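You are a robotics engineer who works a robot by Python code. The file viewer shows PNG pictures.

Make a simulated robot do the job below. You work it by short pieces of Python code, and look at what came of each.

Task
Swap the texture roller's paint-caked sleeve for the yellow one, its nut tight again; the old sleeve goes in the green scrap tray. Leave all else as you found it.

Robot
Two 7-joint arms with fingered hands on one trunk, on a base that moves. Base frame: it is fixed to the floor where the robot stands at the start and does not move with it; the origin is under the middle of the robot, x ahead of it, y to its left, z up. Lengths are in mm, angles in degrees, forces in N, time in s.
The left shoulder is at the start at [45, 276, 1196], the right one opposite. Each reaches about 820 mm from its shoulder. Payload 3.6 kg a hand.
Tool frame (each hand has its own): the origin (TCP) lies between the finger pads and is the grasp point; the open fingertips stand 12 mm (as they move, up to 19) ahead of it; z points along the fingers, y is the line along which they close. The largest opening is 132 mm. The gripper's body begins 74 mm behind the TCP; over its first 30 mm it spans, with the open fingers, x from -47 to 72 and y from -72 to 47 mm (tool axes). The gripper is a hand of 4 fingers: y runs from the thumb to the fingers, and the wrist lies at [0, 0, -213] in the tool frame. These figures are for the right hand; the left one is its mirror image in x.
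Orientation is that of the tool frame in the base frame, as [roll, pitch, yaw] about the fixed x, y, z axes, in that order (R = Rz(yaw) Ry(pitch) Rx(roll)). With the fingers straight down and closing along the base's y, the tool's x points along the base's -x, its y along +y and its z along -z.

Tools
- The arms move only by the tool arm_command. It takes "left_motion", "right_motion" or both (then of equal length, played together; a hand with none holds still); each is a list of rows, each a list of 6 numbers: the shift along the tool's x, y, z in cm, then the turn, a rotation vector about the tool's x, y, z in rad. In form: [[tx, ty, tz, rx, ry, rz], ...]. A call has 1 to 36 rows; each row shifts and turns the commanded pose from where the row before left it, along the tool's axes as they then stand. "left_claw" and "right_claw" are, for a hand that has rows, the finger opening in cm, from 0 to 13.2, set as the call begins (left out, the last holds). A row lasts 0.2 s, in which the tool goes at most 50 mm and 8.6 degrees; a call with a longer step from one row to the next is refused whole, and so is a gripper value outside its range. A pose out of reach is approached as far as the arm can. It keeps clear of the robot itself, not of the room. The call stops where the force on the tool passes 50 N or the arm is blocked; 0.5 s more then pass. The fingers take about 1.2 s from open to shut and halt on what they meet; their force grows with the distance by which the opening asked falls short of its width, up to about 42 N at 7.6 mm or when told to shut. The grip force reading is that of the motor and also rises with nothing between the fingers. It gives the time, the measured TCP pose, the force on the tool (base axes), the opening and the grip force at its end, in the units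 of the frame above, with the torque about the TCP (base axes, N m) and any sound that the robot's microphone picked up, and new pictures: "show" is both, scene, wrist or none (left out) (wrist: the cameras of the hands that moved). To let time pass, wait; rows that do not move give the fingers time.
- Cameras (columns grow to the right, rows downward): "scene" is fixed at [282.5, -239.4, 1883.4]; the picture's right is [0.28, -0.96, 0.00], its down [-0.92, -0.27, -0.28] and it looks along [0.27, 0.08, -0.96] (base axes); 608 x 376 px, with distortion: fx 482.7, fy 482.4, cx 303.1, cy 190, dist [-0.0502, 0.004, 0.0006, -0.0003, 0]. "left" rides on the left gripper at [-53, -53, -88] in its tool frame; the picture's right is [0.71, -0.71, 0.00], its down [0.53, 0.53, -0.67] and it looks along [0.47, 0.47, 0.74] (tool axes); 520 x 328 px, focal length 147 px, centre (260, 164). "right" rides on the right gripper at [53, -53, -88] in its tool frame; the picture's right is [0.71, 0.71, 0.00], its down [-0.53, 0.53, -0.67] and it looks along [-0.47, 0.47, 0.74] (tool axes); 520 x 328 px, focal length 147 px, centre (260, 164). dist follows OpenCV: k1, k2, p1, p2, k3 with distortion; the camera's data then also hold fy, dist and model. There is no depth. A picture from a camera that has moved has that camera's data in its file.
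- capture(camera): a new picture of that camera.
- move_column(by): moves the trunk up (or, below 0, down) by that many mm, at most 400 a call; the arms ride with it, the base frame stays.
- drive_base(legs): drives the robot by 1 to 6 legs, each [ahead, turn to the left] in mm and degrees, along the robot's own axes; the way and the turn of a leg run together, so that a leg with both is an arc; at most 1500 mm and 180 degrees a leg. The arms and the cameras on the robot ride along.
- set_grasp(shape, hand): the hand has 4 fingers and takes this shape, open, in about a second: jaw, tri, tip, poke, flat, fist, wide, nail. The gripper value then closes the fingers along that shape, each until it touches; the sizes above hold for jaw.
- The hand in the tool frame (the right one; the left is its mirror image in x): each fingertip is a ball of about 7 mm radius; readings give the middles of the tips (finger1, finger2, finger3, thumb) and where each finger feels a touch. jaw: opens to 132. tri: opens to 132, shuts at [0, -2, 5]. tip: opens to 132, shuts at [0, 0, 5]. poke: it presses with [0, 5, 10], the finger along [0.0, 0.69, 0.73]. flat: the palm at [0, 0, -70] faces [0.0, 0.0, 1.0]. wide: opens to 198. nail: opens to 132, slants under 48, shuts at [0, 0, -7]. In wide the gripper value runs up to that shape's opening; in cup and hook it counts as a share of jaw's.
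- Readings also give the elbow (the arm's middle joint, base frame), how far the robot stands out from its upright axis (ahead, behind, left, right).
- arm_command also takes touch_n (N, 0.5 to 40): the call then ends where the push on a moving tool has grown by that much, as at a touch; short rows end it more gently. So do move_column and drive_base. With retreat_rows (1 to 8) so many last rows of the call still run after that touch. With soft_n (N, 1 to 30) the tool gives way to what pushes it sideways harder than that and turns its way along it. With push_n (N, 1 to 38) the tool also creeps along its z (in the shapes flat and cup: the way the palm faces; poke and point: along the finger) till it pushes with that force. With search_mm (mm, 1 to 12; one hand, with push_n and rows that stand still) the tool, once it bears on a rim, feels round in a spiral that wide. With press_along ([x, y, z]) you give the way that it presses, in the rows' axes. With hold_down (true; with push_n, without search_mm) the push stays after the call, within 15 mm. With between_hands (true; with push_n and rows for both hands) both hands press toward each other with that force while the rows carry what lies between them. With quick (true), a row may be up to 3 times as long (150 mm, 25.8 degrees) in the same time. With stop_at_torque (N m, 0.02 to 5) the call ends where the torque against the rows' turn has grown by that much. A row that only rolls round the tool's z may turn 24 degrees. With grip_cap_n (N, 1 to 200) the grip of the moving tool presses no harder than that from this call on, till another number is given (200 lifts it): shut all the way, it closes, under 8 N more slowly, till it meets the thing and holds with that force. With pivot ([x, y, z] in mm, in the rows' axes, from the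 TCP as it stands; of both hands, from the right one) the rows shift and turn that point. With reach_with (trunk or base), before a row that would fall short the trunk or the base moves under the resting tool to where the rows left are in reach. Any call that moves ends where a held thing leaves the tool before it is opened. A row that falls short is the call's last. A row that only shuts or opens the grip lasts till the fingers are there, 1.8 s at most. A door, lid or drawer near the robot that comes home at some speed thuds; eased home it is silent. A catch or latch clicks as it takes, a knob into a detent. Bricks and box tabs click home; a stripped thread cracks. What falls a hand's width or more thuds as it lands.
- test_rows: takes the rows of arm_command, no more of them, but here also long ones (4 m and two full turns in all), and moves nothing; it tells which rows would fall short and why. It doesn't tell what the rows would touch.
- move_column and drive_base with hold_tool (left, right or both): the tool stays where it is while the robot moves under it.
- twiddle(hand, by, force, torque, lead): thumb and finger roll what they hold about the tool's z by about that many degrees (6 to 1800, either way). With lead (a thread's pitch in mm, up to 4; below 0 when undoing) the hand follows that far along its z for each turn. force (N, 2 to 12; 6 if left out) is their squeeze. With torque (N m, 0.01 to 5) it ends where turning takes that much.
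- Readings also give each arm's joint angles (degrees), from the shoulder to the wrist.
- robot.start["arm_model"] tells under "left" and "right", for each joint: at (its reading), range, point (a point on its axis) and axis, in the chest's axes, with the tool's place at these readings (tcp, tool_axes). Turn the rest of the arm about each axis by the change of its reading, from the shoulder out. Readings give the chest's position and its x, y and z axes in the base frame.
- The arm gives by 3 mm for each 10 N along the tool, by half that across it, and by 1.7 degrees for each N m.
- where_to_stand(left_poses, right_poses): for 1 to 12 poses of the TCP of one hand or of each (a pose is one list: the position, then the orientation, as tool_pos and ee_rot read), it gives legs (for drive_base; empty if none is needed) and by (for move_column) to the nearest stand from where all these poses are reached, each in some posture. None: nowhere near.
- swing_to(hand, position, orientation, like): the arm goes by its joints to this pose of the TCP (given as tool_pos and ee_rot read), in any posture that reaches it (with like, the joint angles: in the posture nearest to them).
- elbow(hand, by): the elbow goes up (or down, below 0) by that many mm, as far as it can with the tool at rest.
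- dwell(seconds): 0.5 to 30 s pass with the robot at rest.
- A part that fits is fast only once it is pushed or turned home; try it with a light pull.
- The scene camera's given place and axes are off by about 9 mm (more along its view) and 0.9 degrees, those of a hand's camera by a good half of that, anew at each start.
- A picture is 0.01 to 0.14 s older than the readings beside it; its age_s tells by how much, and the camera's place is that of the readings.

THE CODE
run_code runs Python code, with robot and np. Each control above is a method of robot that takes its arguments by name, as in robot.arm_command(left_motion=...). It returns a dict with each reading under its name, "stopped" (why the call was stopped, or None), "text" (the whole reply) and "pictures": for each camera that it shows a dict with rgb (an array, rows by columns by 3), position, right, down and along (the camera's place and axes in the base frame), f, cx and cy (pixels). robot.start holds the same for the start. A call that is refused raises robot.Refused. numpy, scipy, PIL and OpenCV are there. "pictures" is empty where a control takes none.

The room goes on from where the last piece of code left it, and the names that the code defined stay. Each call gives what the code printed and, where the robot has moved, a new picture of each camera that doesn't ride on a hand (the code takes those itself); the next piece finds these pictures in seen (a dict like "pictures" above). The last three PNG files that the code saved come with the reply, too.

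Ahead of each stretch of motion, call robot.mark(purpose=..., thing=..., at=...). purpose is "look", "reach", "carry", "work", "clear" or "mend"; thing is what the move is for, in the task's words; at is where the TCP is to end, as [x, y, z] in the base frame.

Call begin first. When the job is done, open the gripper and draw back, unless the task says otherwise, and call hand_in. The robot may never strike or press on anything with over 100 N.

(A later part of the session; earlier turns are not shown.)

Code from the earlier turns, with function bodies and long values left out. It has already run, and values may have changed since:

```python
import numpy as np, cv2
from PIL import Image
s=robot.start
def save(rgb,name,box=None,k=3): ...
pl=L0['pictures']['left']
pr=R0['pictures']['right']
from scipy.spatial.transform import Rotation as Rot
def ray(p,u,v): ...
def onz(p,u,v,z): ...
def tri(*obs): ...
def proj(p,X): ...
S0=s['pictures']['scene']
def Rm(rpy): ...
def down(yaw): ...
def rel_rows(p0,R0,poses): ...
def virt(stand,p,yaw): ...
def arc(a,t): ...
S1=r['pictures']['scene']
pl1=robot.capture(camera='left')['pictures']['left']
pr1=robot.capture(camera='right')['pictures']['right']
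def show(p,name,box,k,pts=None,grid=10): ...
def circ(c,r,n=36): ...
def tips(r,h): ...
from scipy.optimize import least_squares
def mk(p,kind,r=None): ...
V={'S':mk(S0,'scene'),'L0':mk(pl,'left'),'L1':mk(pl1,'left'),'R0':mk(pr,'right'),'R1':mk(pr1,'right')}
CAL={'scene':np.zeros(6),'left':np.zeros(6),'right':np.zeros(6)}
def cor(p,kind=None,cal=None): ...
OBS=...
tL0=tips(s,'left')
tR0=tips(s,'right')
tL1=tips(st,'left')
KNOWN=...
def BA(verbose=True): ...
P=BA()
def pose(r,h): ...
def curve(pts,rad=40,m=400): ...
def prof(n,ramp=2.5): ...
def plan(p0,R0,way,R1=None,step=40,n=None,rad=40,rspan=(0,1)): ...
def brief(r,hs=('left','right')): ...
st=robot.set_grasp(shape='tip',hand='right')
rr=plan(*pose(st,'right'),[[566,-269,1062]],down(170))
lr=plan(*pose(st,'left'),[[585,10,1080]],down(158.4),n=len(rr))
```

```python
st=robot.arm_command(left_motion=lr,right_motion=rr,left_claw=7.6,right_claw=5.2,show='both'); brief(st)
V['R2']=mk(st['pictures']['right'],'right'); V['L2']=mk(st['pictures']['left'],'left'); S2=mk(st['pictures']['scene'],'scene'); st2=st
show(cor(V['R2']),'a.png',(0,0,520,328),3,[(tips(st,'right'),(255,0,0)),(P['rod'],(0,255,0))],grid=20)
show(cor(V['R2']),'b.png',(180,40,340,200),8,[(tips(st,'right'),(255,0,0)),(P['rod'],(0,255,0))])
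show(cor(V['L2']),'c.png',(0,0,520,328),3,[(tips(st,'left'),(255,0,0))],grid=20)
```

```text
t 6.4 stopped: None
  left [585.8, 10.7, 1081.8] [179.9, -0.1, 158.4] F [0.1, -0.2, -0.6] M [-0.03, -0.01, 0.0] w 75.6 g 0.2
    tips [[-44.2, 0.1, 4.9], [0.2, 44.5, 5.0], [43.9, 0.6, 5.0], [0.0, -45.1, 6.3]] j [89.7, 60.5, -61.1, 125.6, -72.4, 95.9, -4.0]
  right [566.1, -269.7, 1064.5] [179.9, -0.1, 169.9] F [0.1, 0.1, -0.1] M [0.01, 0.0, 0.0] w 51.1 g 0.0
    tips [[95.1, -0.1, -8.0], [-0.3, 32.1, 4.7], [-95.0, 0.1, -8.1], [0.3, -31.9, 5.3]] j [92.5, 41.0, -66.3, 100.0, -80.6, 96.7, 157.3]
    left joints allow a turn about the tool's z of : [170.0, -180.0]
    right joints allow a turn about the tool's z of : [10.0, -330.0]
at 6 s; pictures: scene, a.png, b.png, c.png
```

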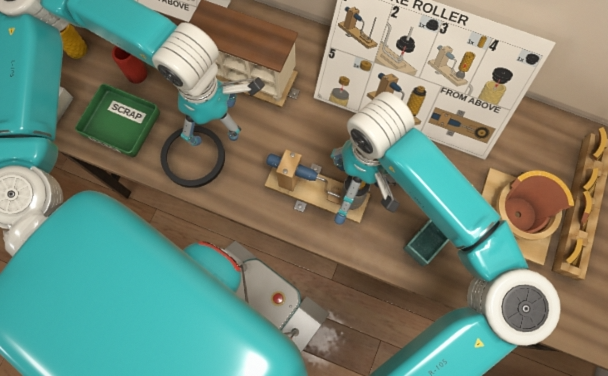

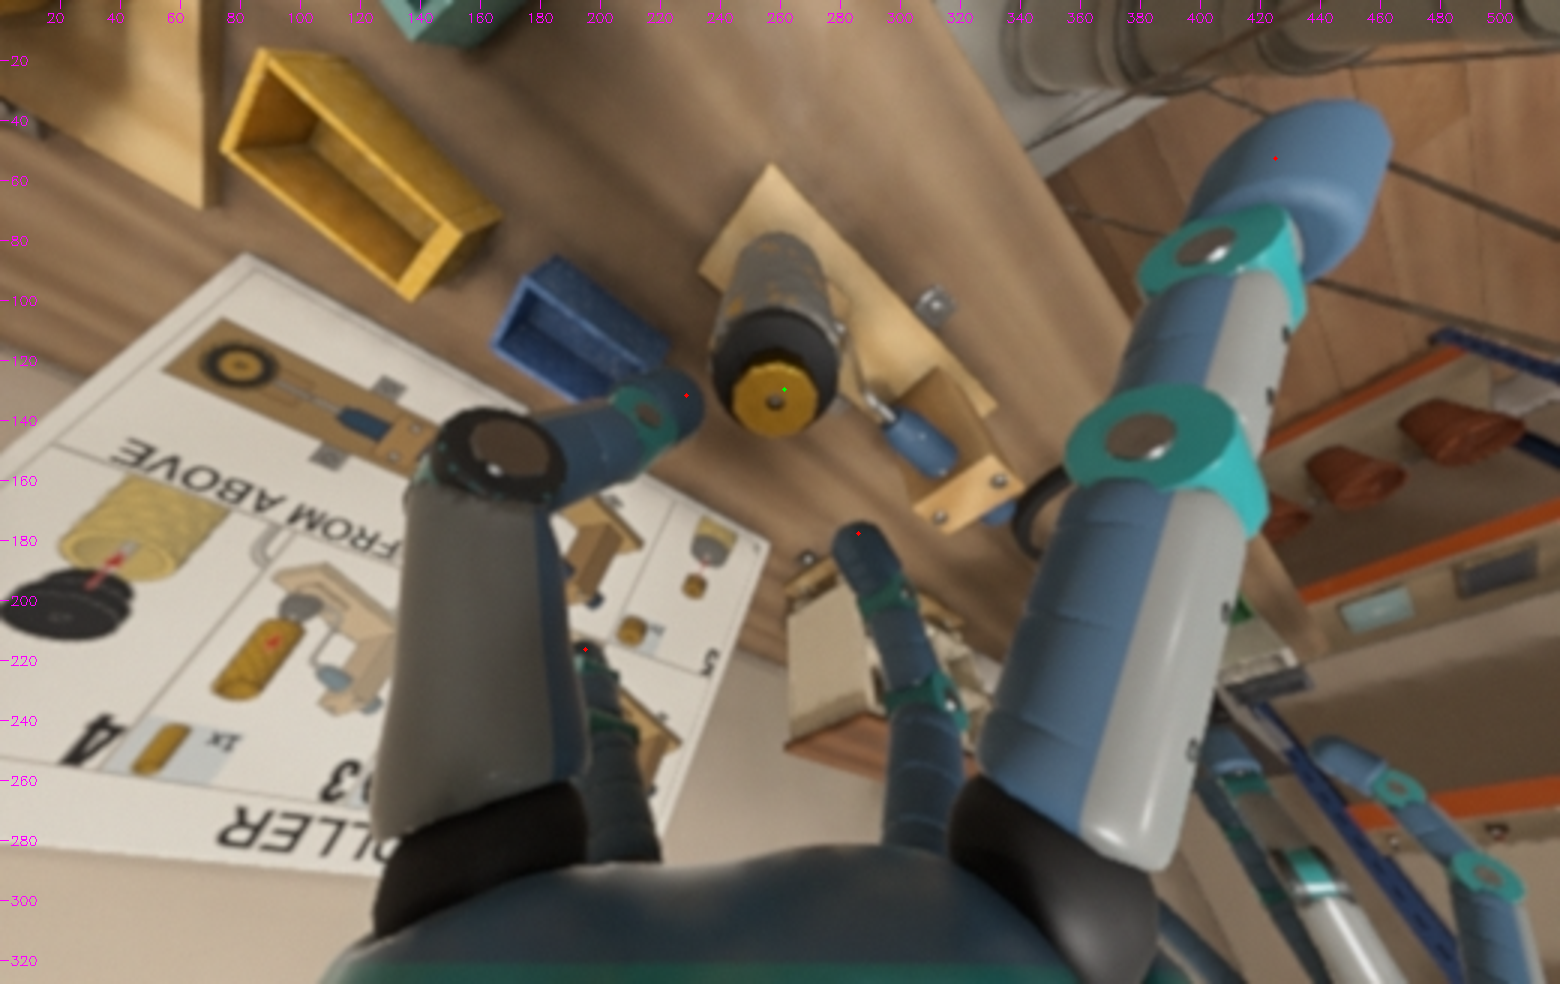

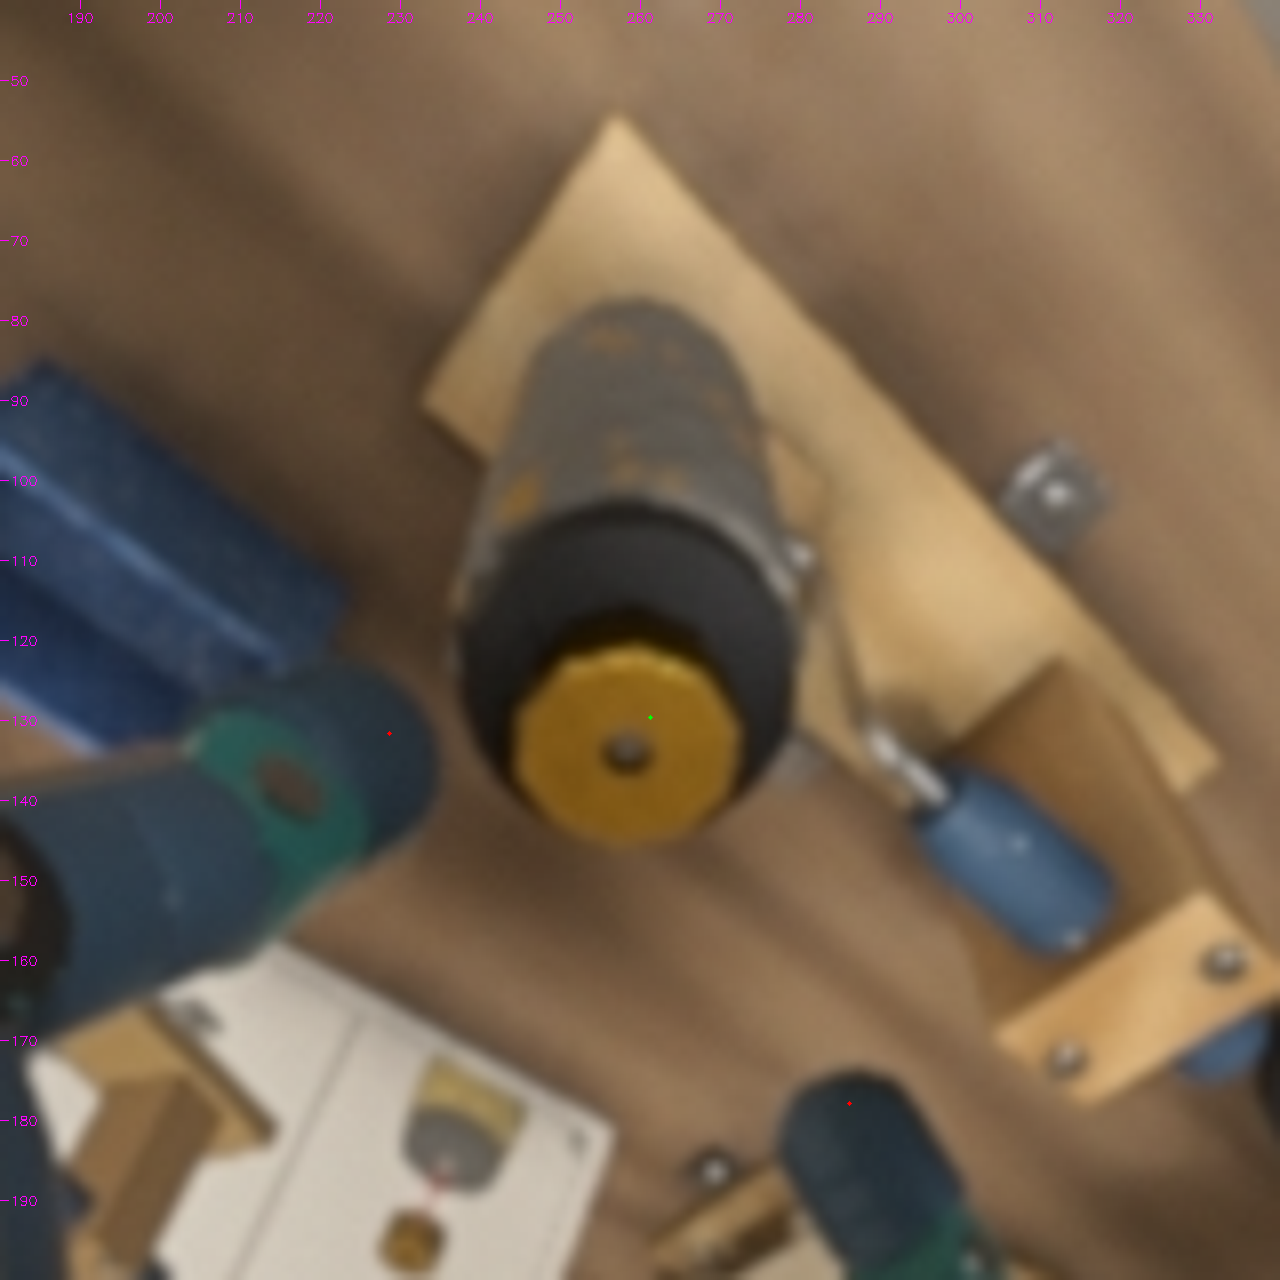

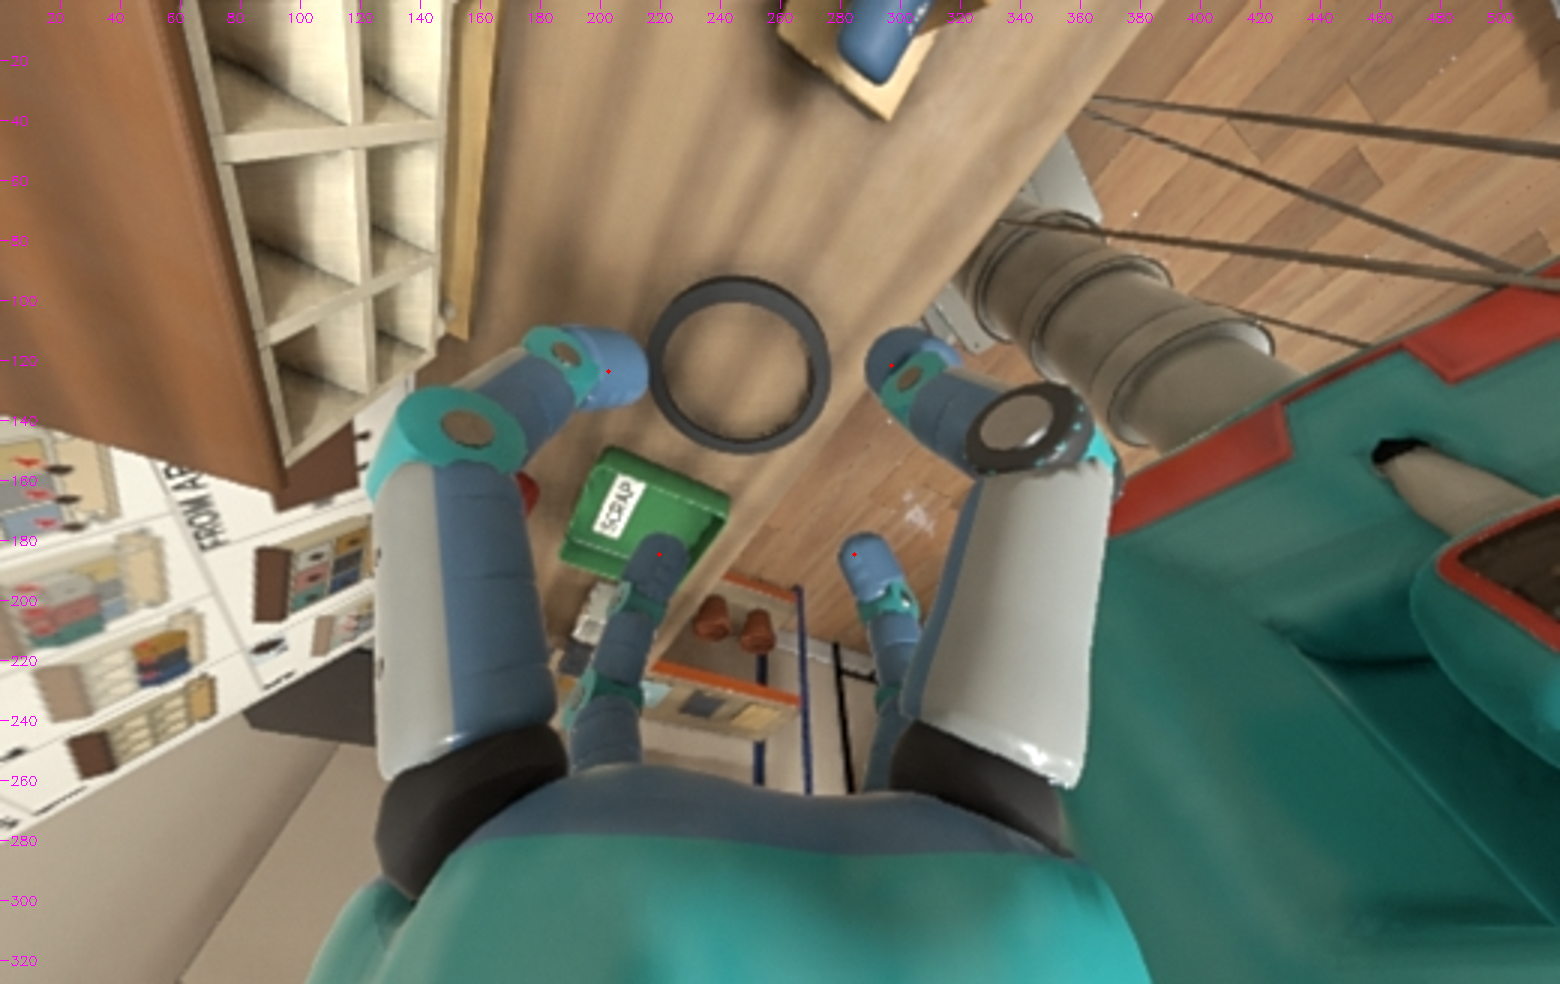

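```python
for n,uv in dict(rod=(258.3,133.7),clipF=(312.2,101.6),bFR=(257,54.2),bBR=(232.5,90.3),bFL=(332.8,135.2),scrF=(333,160.3),scrB=(313.4,172.3),pFR=(330.3,151.3),pBR=(304.2,169.5),pBL=(315.3,178.7),poster=(257,181.2)).items(): OBS[n]['R2']=uv
OBS['bFL']['L2']=(296,40); OBS['labBL']['L2']=(197.7,175); OBS['labFL']['L2']=(207,179.3)
del OBS['poster']['S']
# finger blobs (tool frame sign pattern), shared unknown radius/height
BLOB=[('L1',s,'left',(-1,0),(154.5,92)),('L1',s,'left',(0,-1),(345,91.3)),('L1',s,'left',(0,1),(204.7,199)),('L1',s,'left',(1,0),(304,199)),
      ('R1',s,'right',(0,-1),(156,91.5)),('R1',s,'right',(1,0),(360.5,91.3)),('R1',s,'right',(-1,0),(207.7,202.2)),('R1',s,'right',(0,1),(311,202.4))]
POSE1={'left':(np.array([589.3,-191.7,1072.7]),Rm([179.9,-0.1,158.4])),'right':(np.array([330.6,-505.0,1088.7]),Rm([180.0,-0.1,158.4]))}
def BA(verbose=True):
    names=list(OBS)
    X0=np.array([tri(*[(V[v],*uv) for v,uv in OBS[n].items()])[0] for n in names])
    vs=[v for v in V if v!='S']
    def res(x):
        cal={'scene':x[:6],'left':x[6:12],'right':x[12:18]}
        C={v:cor(V[v],cal=cal) for v in V}
        out=[x[:3]/[5,5,9],x[3:6]/.6,x[6:9]/4,x[9:12]/.35,x[12:15]/4,x[15:18]/.35,(x[18:22]-[73,2,73,2])/3]
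        for v,_,h,sg,uv in BLOB:
            p0,R0=POSE1[h]; k=18 if uv[1]<150 else 20
            out.append((proj(C[v],p0+R0.apply([sg[0]*x[k],sg[1]*x[k],x[k+1]]))[0]-uv)/0.6)
        P=x[22:].reshape(-1,3)
        for n,X in zip(names,P):
            for v,uv in OBS[n].items(): out.append((proj(C[v],X)[0]-uv)/0.6)
        for v,X,uv in KNOWN: out.append((proj(C[v],X)[0]-uv)/1.0)
        return np.concatenate(out)
    so=least_squares(res,np.r_[np.zeros(18),[73,2,73,2],X0.ravel()],loss='soft_l1')
    x=so.x
    CAL.update(scene=x[:6],left=x[6:12],right=x[12:18])
    P=dict(zip(names,x[22:].reshape(-1,3)))
    if verbose:
        print({k:np.round(v,2).tolist() for k,v in CAL.items()},x[18:22])
        for n in names: print(n,P[n],{v:np.round(proj(cor(V[v]),P[n])[0]-uv,1).tolist() for v,uv in OBS[n].items()})
        for v,X,uv in KNOWN: print(v,proj(cor(V[v]),X)[0]-uv)
    return P
P=BA()
c=P['rod']
def model(c,lst): return [(circ([c[0],c[1],z],r),col) for z,r,col in lst]
m=model(c,[(c[2],14,(0,255,0)),(c[2]-14,14,(0,255,255)),(c[2]-14,23,(255,0,0)),(c[2]-24,25,(255,255,0)),(c[2]-124,25,(255,255,255))])
show(cor(V['R2']),'a.png',(220,60,300,160),11,m)
show(cor(V['L1']),'b.png',(260,0,360,100),11,m)
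show(cor(V['R0']),'c.png',(195,160,255,245),12,m)
```

```text
{'scene': [0.2, 0.43, 8.4, -0.44, 0.33, 0.3], 'left': [6.83, -1.98, -1.22, 0.0, -0.01, 0.1], 'right': [0.42, -5.23, 2.78, -0.49, -0.1, -0.03]} [75.6  1.5 74.1  3.3]
rod [ 566.2 -270.6 1015.9] {'S': [0.0, -0.2], 'L1': [0.0, -0.2], 'R2': [0.4, -0.0]}
clipF [ 529.3 -166.7  843.5] {'S': [-0.1, -0.0], 'L1': [0.1, -0.2], 'R0': [0.1, -0.3], 'R1': [-0.2, 0.4], 'R2': [0.2, 0.1]}
clipB [ 621.8 -177.4  847.1] {'S': [0.2, 0.2], 'L1': [-0.2, 0.1]}
scrF [ 562.1 -127.9  966.2] {'S': [0.1, -0.0], 'L1': [-0.0, -0.0], 'R2': [0.1, -0.0]}
scrB [ 599.5 -131.6  965.5] {'S': [-0.1, -0.2], 'L1': [0.1, -0.1], 'R2': [0.1, 0.1]}
bBR [ 596.2 -307.7  857.8] {'S': [-0.1, 0.0], 'L1': [-0.2, -0.1], 'R0': [-0.6, -0.0], 'R1': [0.1, 0.3], 'R2': [0.7, -0.4]}
bFR [ 528.7 -301.3  852.4] {'S': [-0.2, -0.0], 'R0': [-0.2, -0.2], 'R1': [0.2, 0.2], 'R2': [-0.1, -0.0]}
bFL [552.7 -78.3 855. ] {'S': [-0.3, -0.1], 'R0': [-0.0, 0.2], 'R2': [-0.4, -0.1], 'L2': [0.2, 0.1]}
pFR [ 554.4 -143.5  962.3] {'S': [-0.0, 0.1], 'L1': [0.0, 0.2], 'R2': [-0.2, -0.0]}
pFL [ 557.1 -111.   964.7] {'S': [0.1, 0.1], 'L1': [-0.1, 0.1]}
pBL [ 607.3 -117.1  966.4] {'S': [0.3, -0.2], 'L1': [-0.2, 0.0], 'R2': [0.4, -0.3]}
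pBR [ 604.2 -149.4  964.9] {'S': [-0.1, -0.2], 'L1': [0.1, -0.1], 'R2': [0.0, 0.0]}
poster [ 785.6 -127.8  851.5] {'L1': [0.0, 0.1], 'R2': [-0.2, -0.1]}
labBL [658.5 331.3 841.1] {'S': [0.1, -0.4], 'L0': [0.2, -0.3], 'L2': [0.2, 0.7]}
labFL [630.  331.8 845.5] {'S': [0.0, 0.5], 'L0': [-0.1, 0.2], 'L2': [-0.5, -0.1]}
whiteB [639.2 426.9 840.5] {'S': [-0.0, 0.1], 'L0': [-0.1, -0.1]}
whiteT [642.9 434.  883.5] {'S': [-0.2, 0.5], 'L0': [-0.3, -0.2]}
clipP [ 545.4 -621.1  836.5] {'S': [0.3, 0.3], 'R0': [0.8, 0.1], 'R1': [-0.9, 0.3]}
potFL [ 563.8 -536.9  851. ] {'S': [-0.1, 0.0], 'R1': [-0.1, 0.0]}
knobFL [ 431.9 -562.1  847.1] {'S': [-0.2, 0.1], 'R0': [-0.2, 0.8], 'R1': [-0.2, -1.0]}
roof [ 837.8  -76.  1017.5] {'S': [1.1, -0.6], 'L1': [0.2, 0.1]}
S [ 0.7 -0.6]
S [-1.  -0.2]
S [0.9 0.9]
S [1.4 1.2]
S [-1.1  1. ]
S [-1.7 -0.2]
S [-0.1 -1.3]
at 6 s; pictures: a.png, b.png, c.png
```

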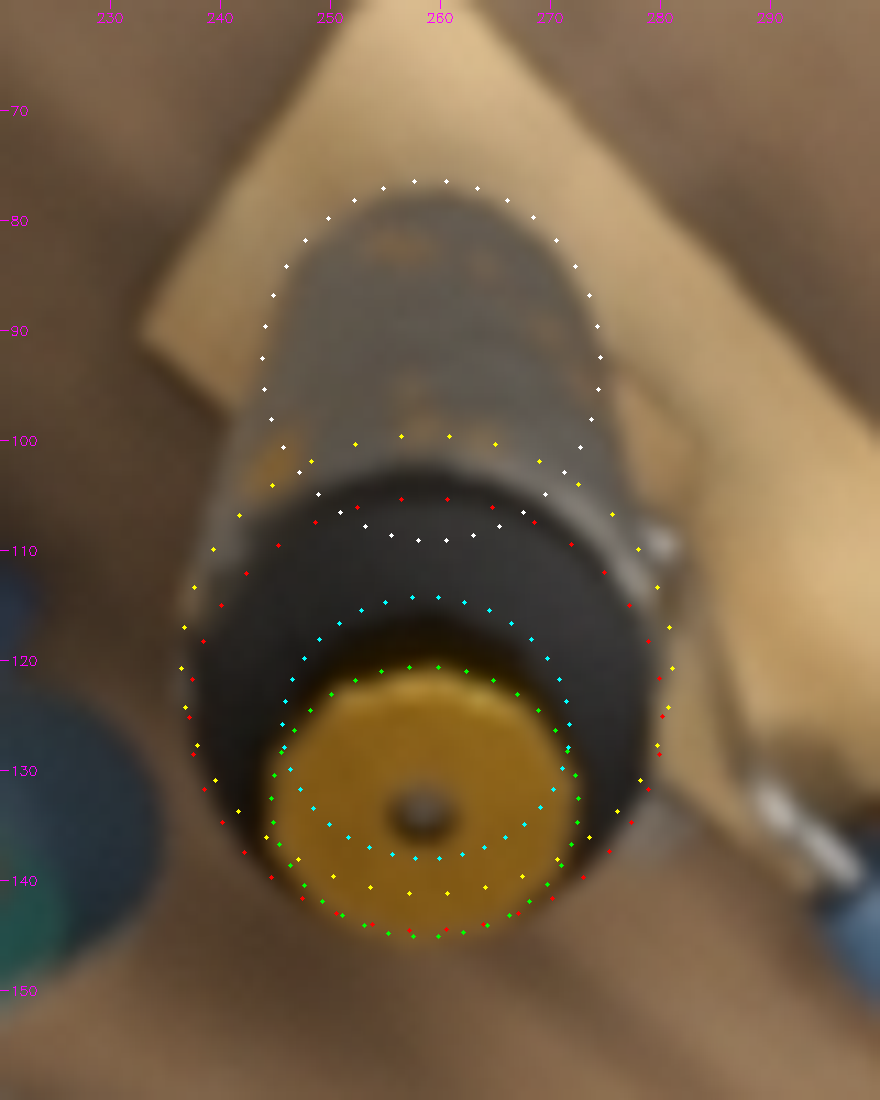

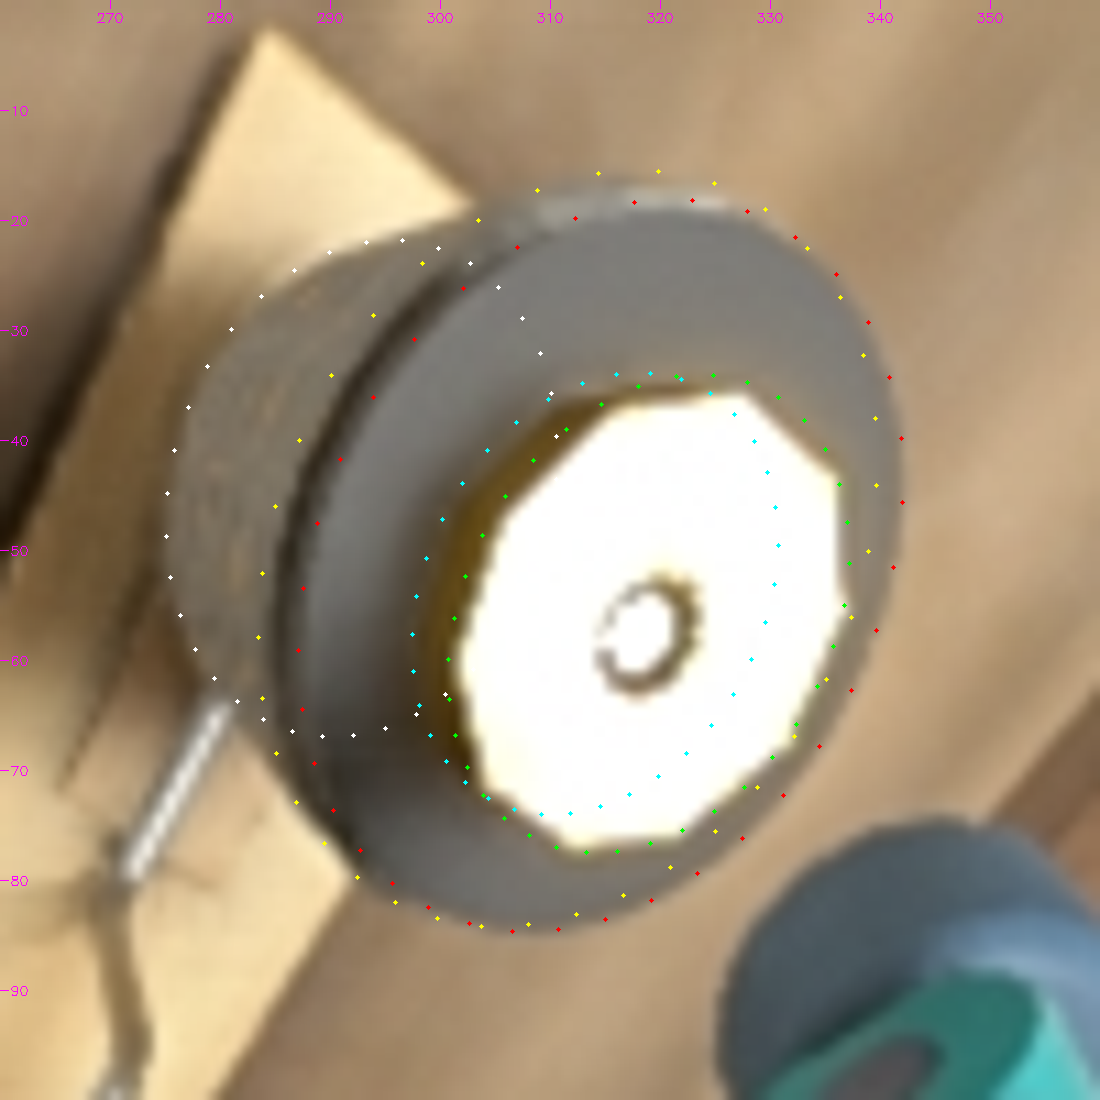

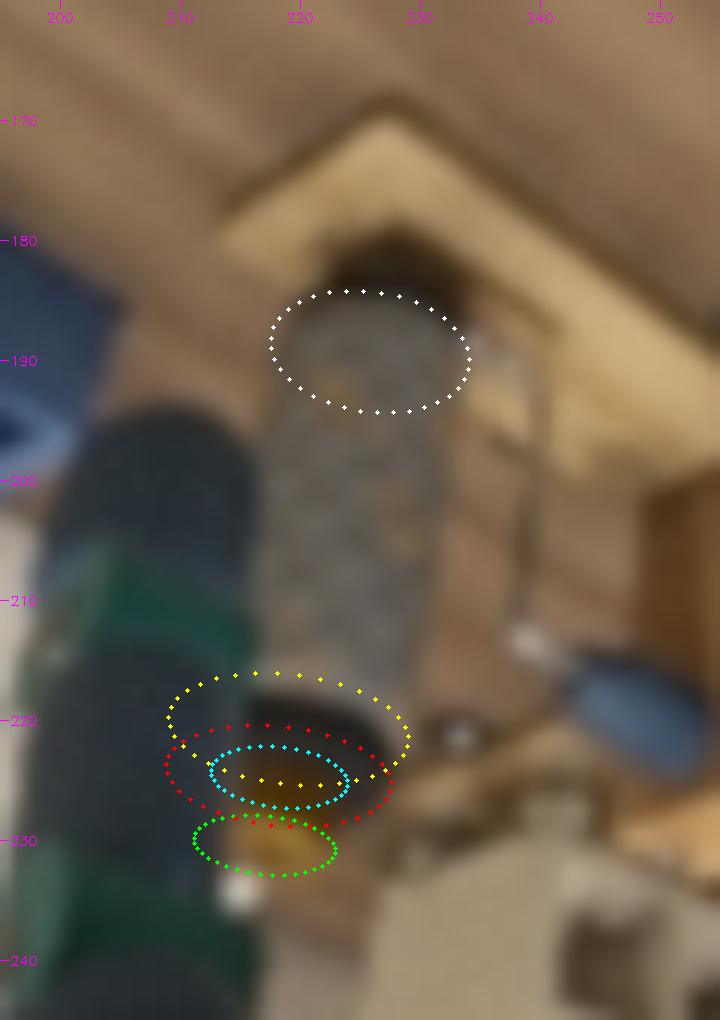

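```python
vs=[(745,395),(838,478),(845,605),(795,742),(682,838),(572,850),(485,790),(457,660),(503,515),(612,408)]
W=np.array([onz(cor(V['L1']),260+u/11,v/11,c[2]) for u,v in vs]); cc=W.mean(0)
az=np.degrees(np.arctan2(W[:,1]-cc[1],W[:,0]-cc[0])); print(cc,np.linalg.norm(W-cc,axis=1),az%36)
a0=np.degrees(np.angle(np.mean(np.exp(1j*np.radians(az*10)))))/10
flat=a0+18
# tool y azimuth = yaw-90
yaw=min([flat+90+36*k for k in range(-10,10)],key=lambda y:abs(y-180)); print('yaw',yaw)
robot.mark(purpose="reach",thing="roller's nut",at=[566.3,-270.4,1015])
rr=plan(*pose(st,'right'),[[566.3,-270.4,1015.0]],down(yaw),step=15,rspan=(0,0.8))
st=robot.arm_command(right_motion=rr,right_claw=4.6,show='wrist'); brief(st,['right'])
V['R3']=mk(st['pictures']['right'],'right')
m=model(c,[(c[2],14,(0,255,0)),(c[2]-14,14,(0,255,255)),(c[2]-14,22.5,(255,0,0))])
show(cor(V['R3']),'a.png',(190,90,330,210),9,m+[(tips(st,'right'),(255,255,255))])
```

```text
[ 565.6 -270.6 1015.9] [13.5 13.7 13.5 14.1 14.  13.8 13.9 13.9 14.1 14. ] [29.9 28.  31.4 32.3 29.9 30.7 30.5 29.  29.8 31.1]
yaw 174.2528621827134
t 7.9 stopped: None
  right [566.9, -270.9, 1014.0] [-179.5, -0.2, 174.3] F [-0.1, -0.4, -0.5] M [-0.03, -0.01, 0.0] w 47.6 g 0.1
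    tips [[94.0, 0.4, -8.0], [0.0, 30.3, 5.5], [-94.5, 0.8, -7.8], [0.4, -30.0, 5.1]] j [88.0, 39.9, -69.5, 101.8, -85.9, 93.0, 153.7]
    right joints allow a turn about the tool's z of : [20.0, -320.0]
at 8 s; pictures: scene, a.png
```

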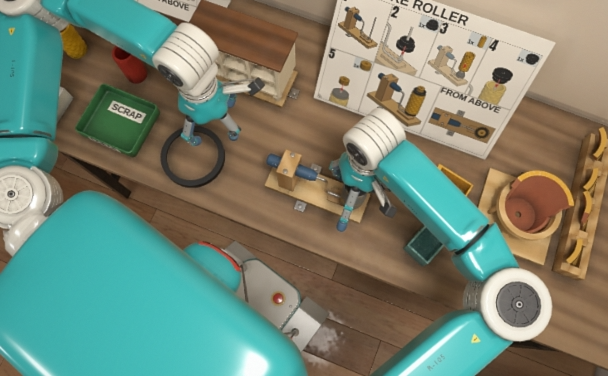

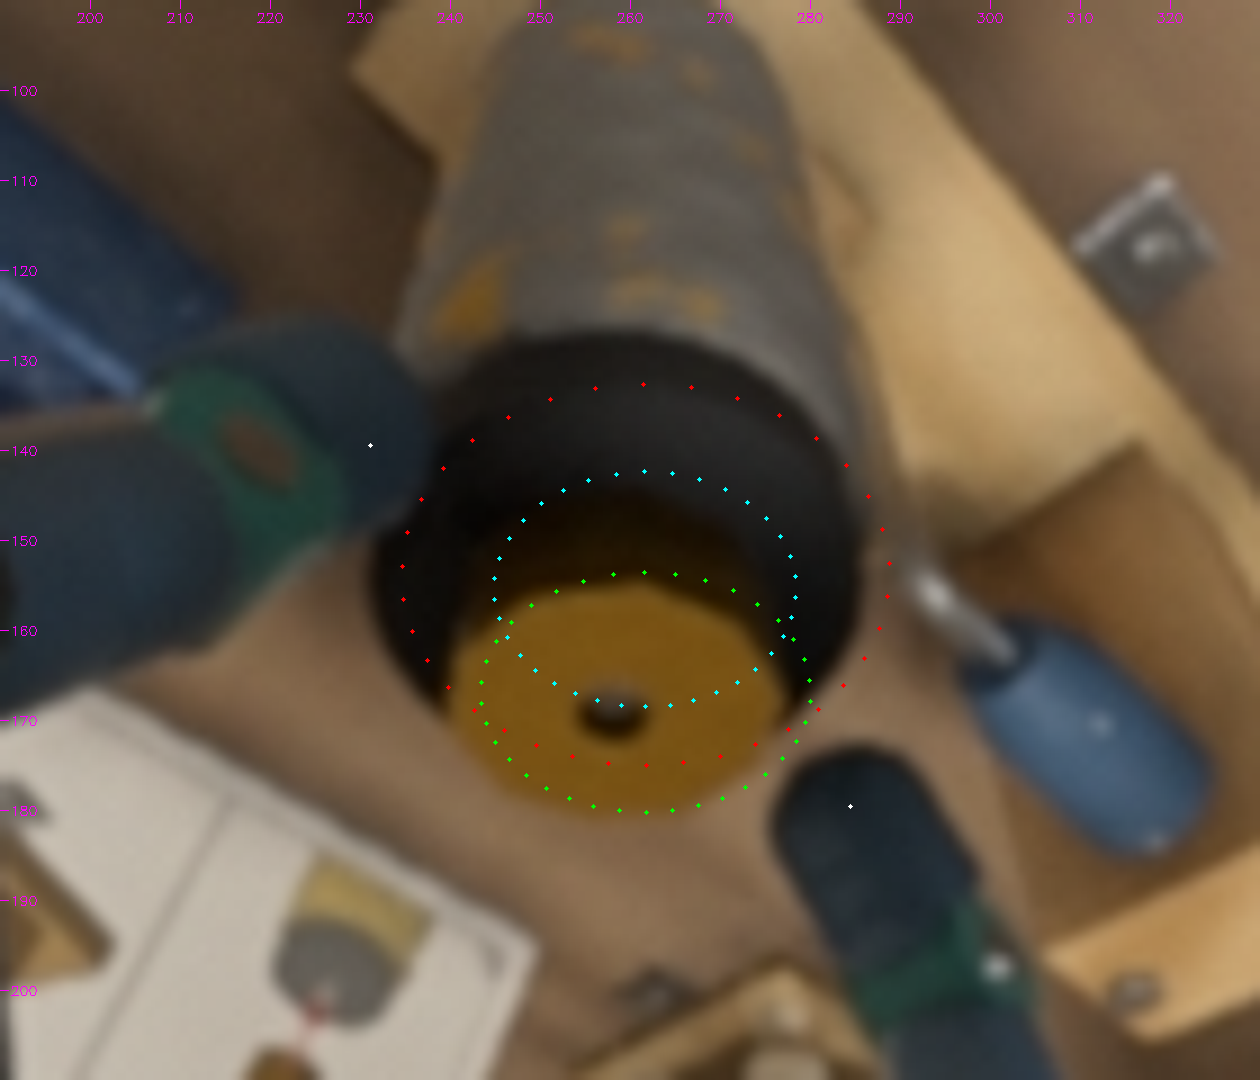

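```python
print(V['R3']['age_s'],V['R3']['position'])
r=robot.capture(camera='right'); p=mk(r['pictures']['right'],'right'); print(p['age_s'],p['position'],r.keys())
np.set_printoptions(precision=4); print(p['along'],V['R3']['along']); np.set_printoptions(precision=1)
V['R3']=p
show(cor(V['R3']),'a.png',(190,90,330,210),9,m+[(tips(st,'right'),(255,255,255)),(np.array([P[k] for k in P]),(255,0,255))])
show(cor(V['R3']),'b.png',(0,0,520,328),3,m+[(tips(st,'right'),(255,255,255)),(np.array([P[k] for k in P]),(255,0,255))],grid=20)
```

```text
0.054 [ 508.3 -319.4 1102.7]
0.054 [ 508.3 -319.4 1102.7] dict_keys(['stopped', 'text', 'taken', 'pictures'])
[ 0.517   0.4183 -0.7469] [ 0.517   0.4183 -0.7469]
at 8 s; pictures: a.png, b.png
```

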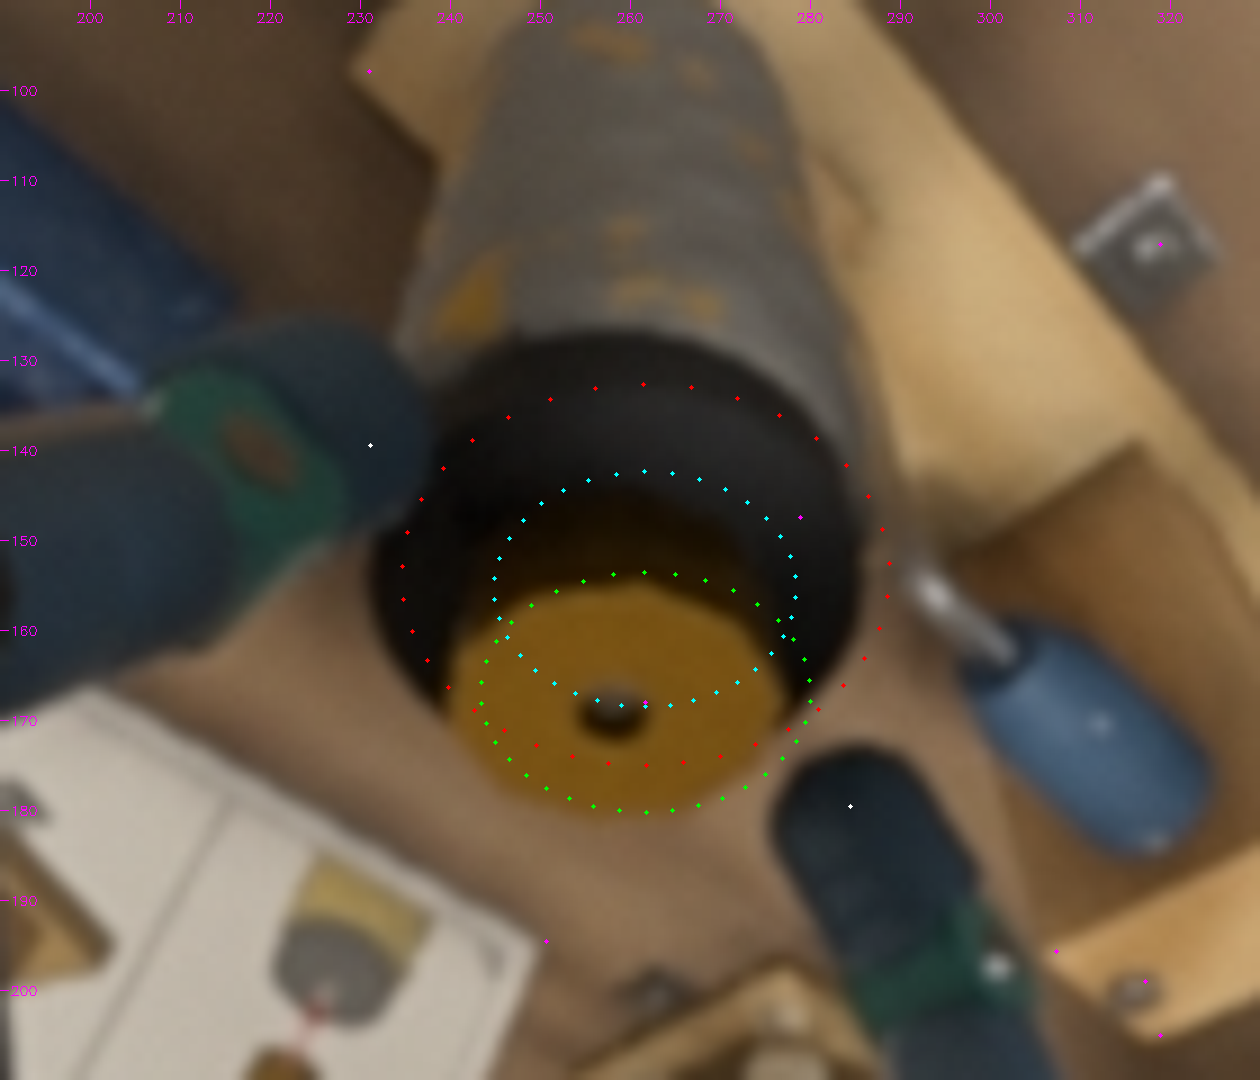

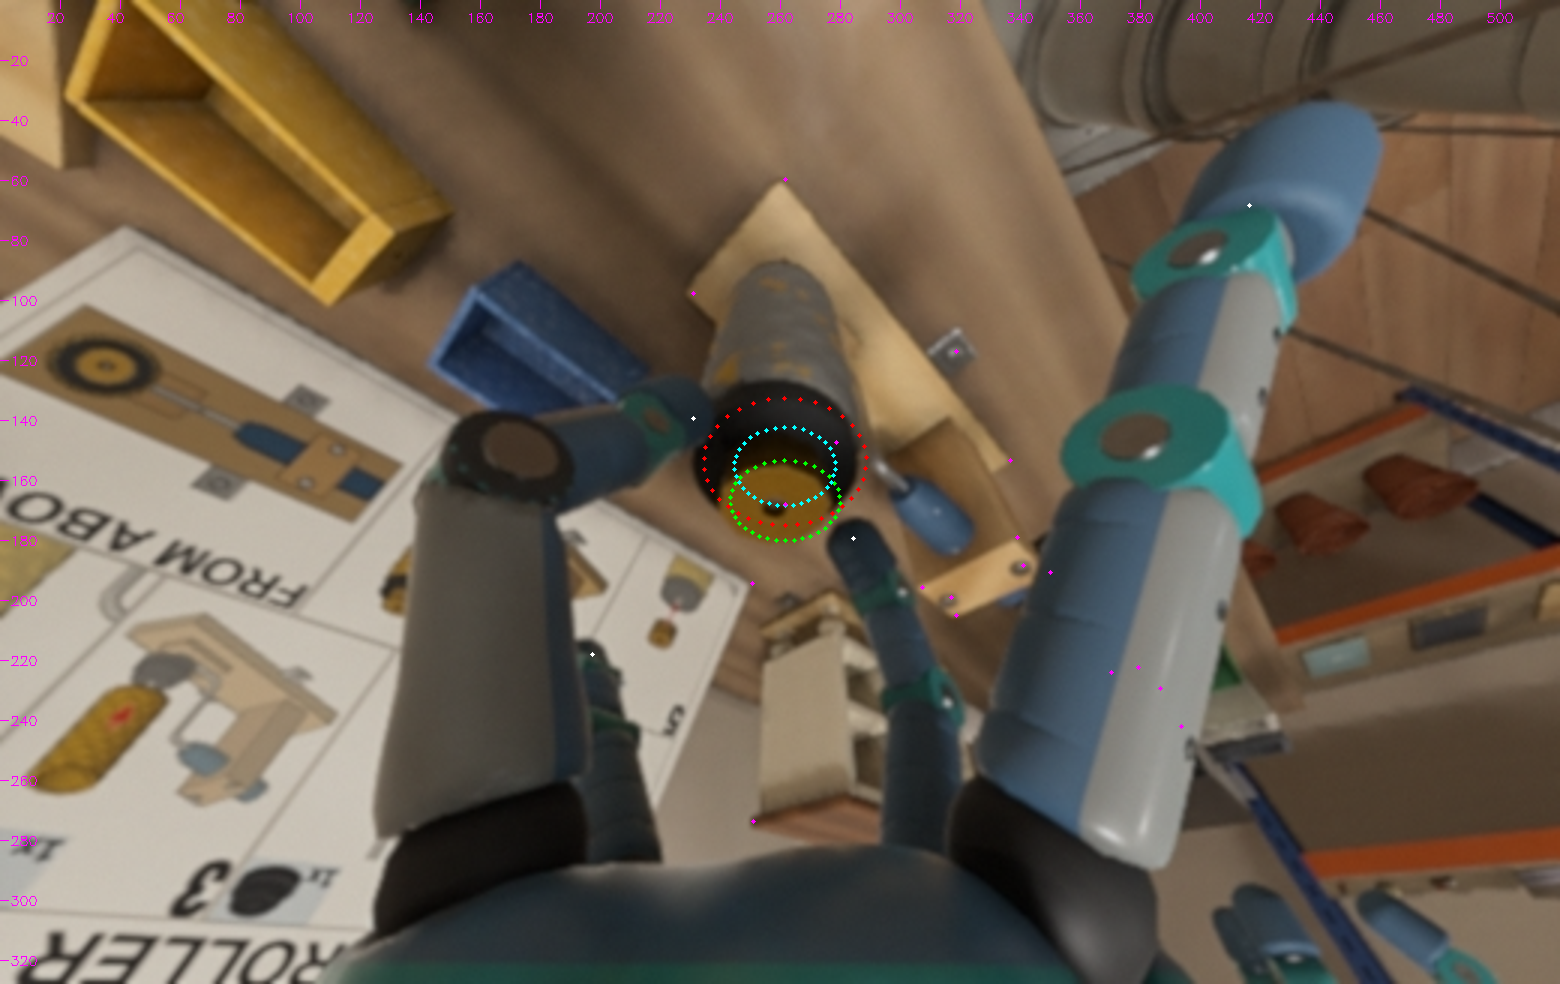

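```python
Z=[0,0,0,0,0,0]
robot.mark(purpose="reach",thing="roller's nut",at=[566.3,-270.4,1015])
st=robot.arm_command(right_motion=[Z,Z,Z],right_claw=0,grip_cap_n=28,show='wrist'); print(st['text'])
V['R4']=mk(st['pictures']['right'],'right')
show(cor(V['R4']),'a.png',(190,90,330,210),9,[(tips(st,'right'),(255,255,255))])
```

```text
time_s: 10.2
left_tool_pos: [585.4, 10.3, 1081.9]
left_ee_rot: [179.9, -0.1, 158.4]
left_force: [-0.1, -0.5, -0.7]
left_mean force: [0.02, -0.23, -0.03]
left_moment: [-0.03, -0.01, 0.01]
left_grip_width: 75.6
left_finger_force: 0.1
left_shape: jaw
left_fingertips: [[-44.2, 0.1, 4.9], [0.2, 44.5, 5.0], [43.9, 0.6, 5.0], [0.0, -45.1, 6.3]]
left_joint angles: [89.7, 60.5, -61.1, 125.5, -72.4, 95.9, -4.0]
left_elbow: [646.2, 289.2, 1257.4]
right_tool_pos: [565.0, -271.2, 1013.7]
right_ee_rot: [-179.7, 0.1, 174.2]
right_force: [-3.9, -1.9, 0.3]
right_mean force: [-1.56, -0.59, 0.03]
right_moment: [0.01, 0.04, -0.04]
right_grip_width: 27.8
right_finger_force: 27.7
right_shape: tip
right_fingertips: [[79.5, 0.1, 1.8], [-0.7, 16.7, 2.4], [-78.7, 0.6, 2.1], [0.1, -16.0, 4.5]]
right_touch: [-, [-1.5, 15.0, 2.9], -, [-0.1, -12.9, 4.2]]
right_joint angles: [87.8, 40.1, -69.5, 102.2, -86.0, 92.8, 153.9]
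right_elbow: [383.5, -499.1, 1214.4]
right joints allow a turn about the tool's z of: [20.0, -320.0]
trunk travel left (down, up): [-450.0, 226.0]
robot x, y, heading: [206.0, -31.5, -21.7]
stands out: [510.0, 253.0, 523.0, 425.0]
chest position: [209.3, -29.1, 1173.2]
chest axes: [[0.9293, -0.3688, -0.0215], [0.3689, 0.9295, 0.0003], [0.0199, -0.0083, 0.9998]]
at 10 s; pictures: scene, a.png
```

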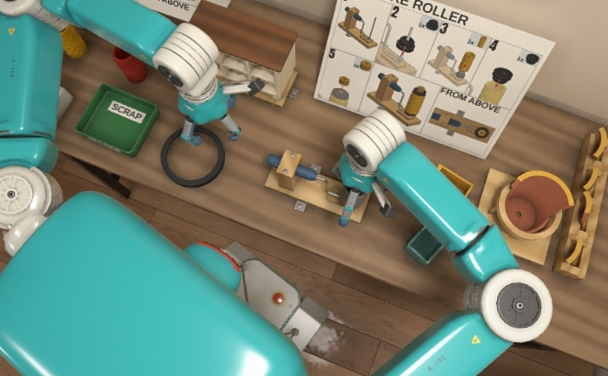

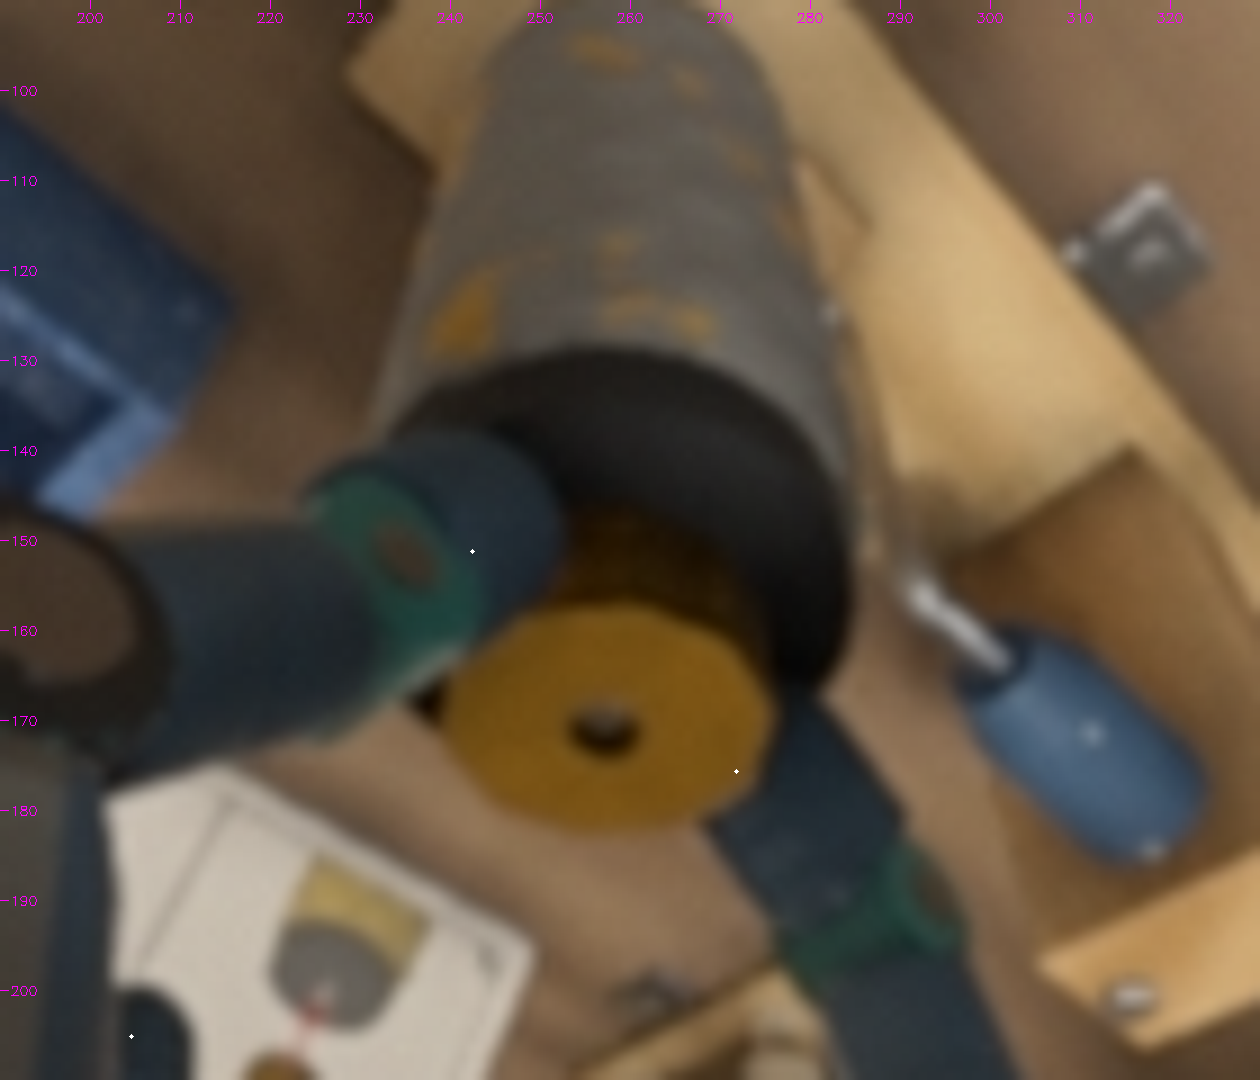

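```python
robot.mark(purpose="work",thing="roller's nut",at=[565.5,-270.8,1014])
def rz(deg,n,dz=0): return [[0,0,dz/10/n,0,0,float(np.radians(deg/n))] for _ in range(n)]
def tq(r,h='right'): print('t',r['time_s'],r['stopped'],'pos',r[h+'_tool_pos'],r[h+'_ee_rot'],'F',r[h+'_force'],'M',r[h+'_moment'],'w',r[h+'_grip_width'],r[h+'_finger_force'],r.get(h+'_touch'),[ (k,r[k]) for k in r if 'sound' in k or 'heard' in k])
st=robot.arm_command(right_motion=rz(-6,2),pivot=[-0.5,0.8,0],stop_at_torque=0.9,show='wrist'); tq(st)
pA=mk(st['pictures']['right'],'right')
show(cor(pA),'a.png',(190,90,330,210),9)
```

```text
t 10.9 None pos [563.0, -271.6, 1012.4] [-179.9, -0.1, 179.9] F [-5.7, -1.8, -0.3] M [0.0, 0.04, -0.15] w 27.4 27.7 [None, [-0.9, 13.1, 2.7], None, [-1.7, -13.4, 3.9]] []
at 11 s; pictures: scene, a.png
```

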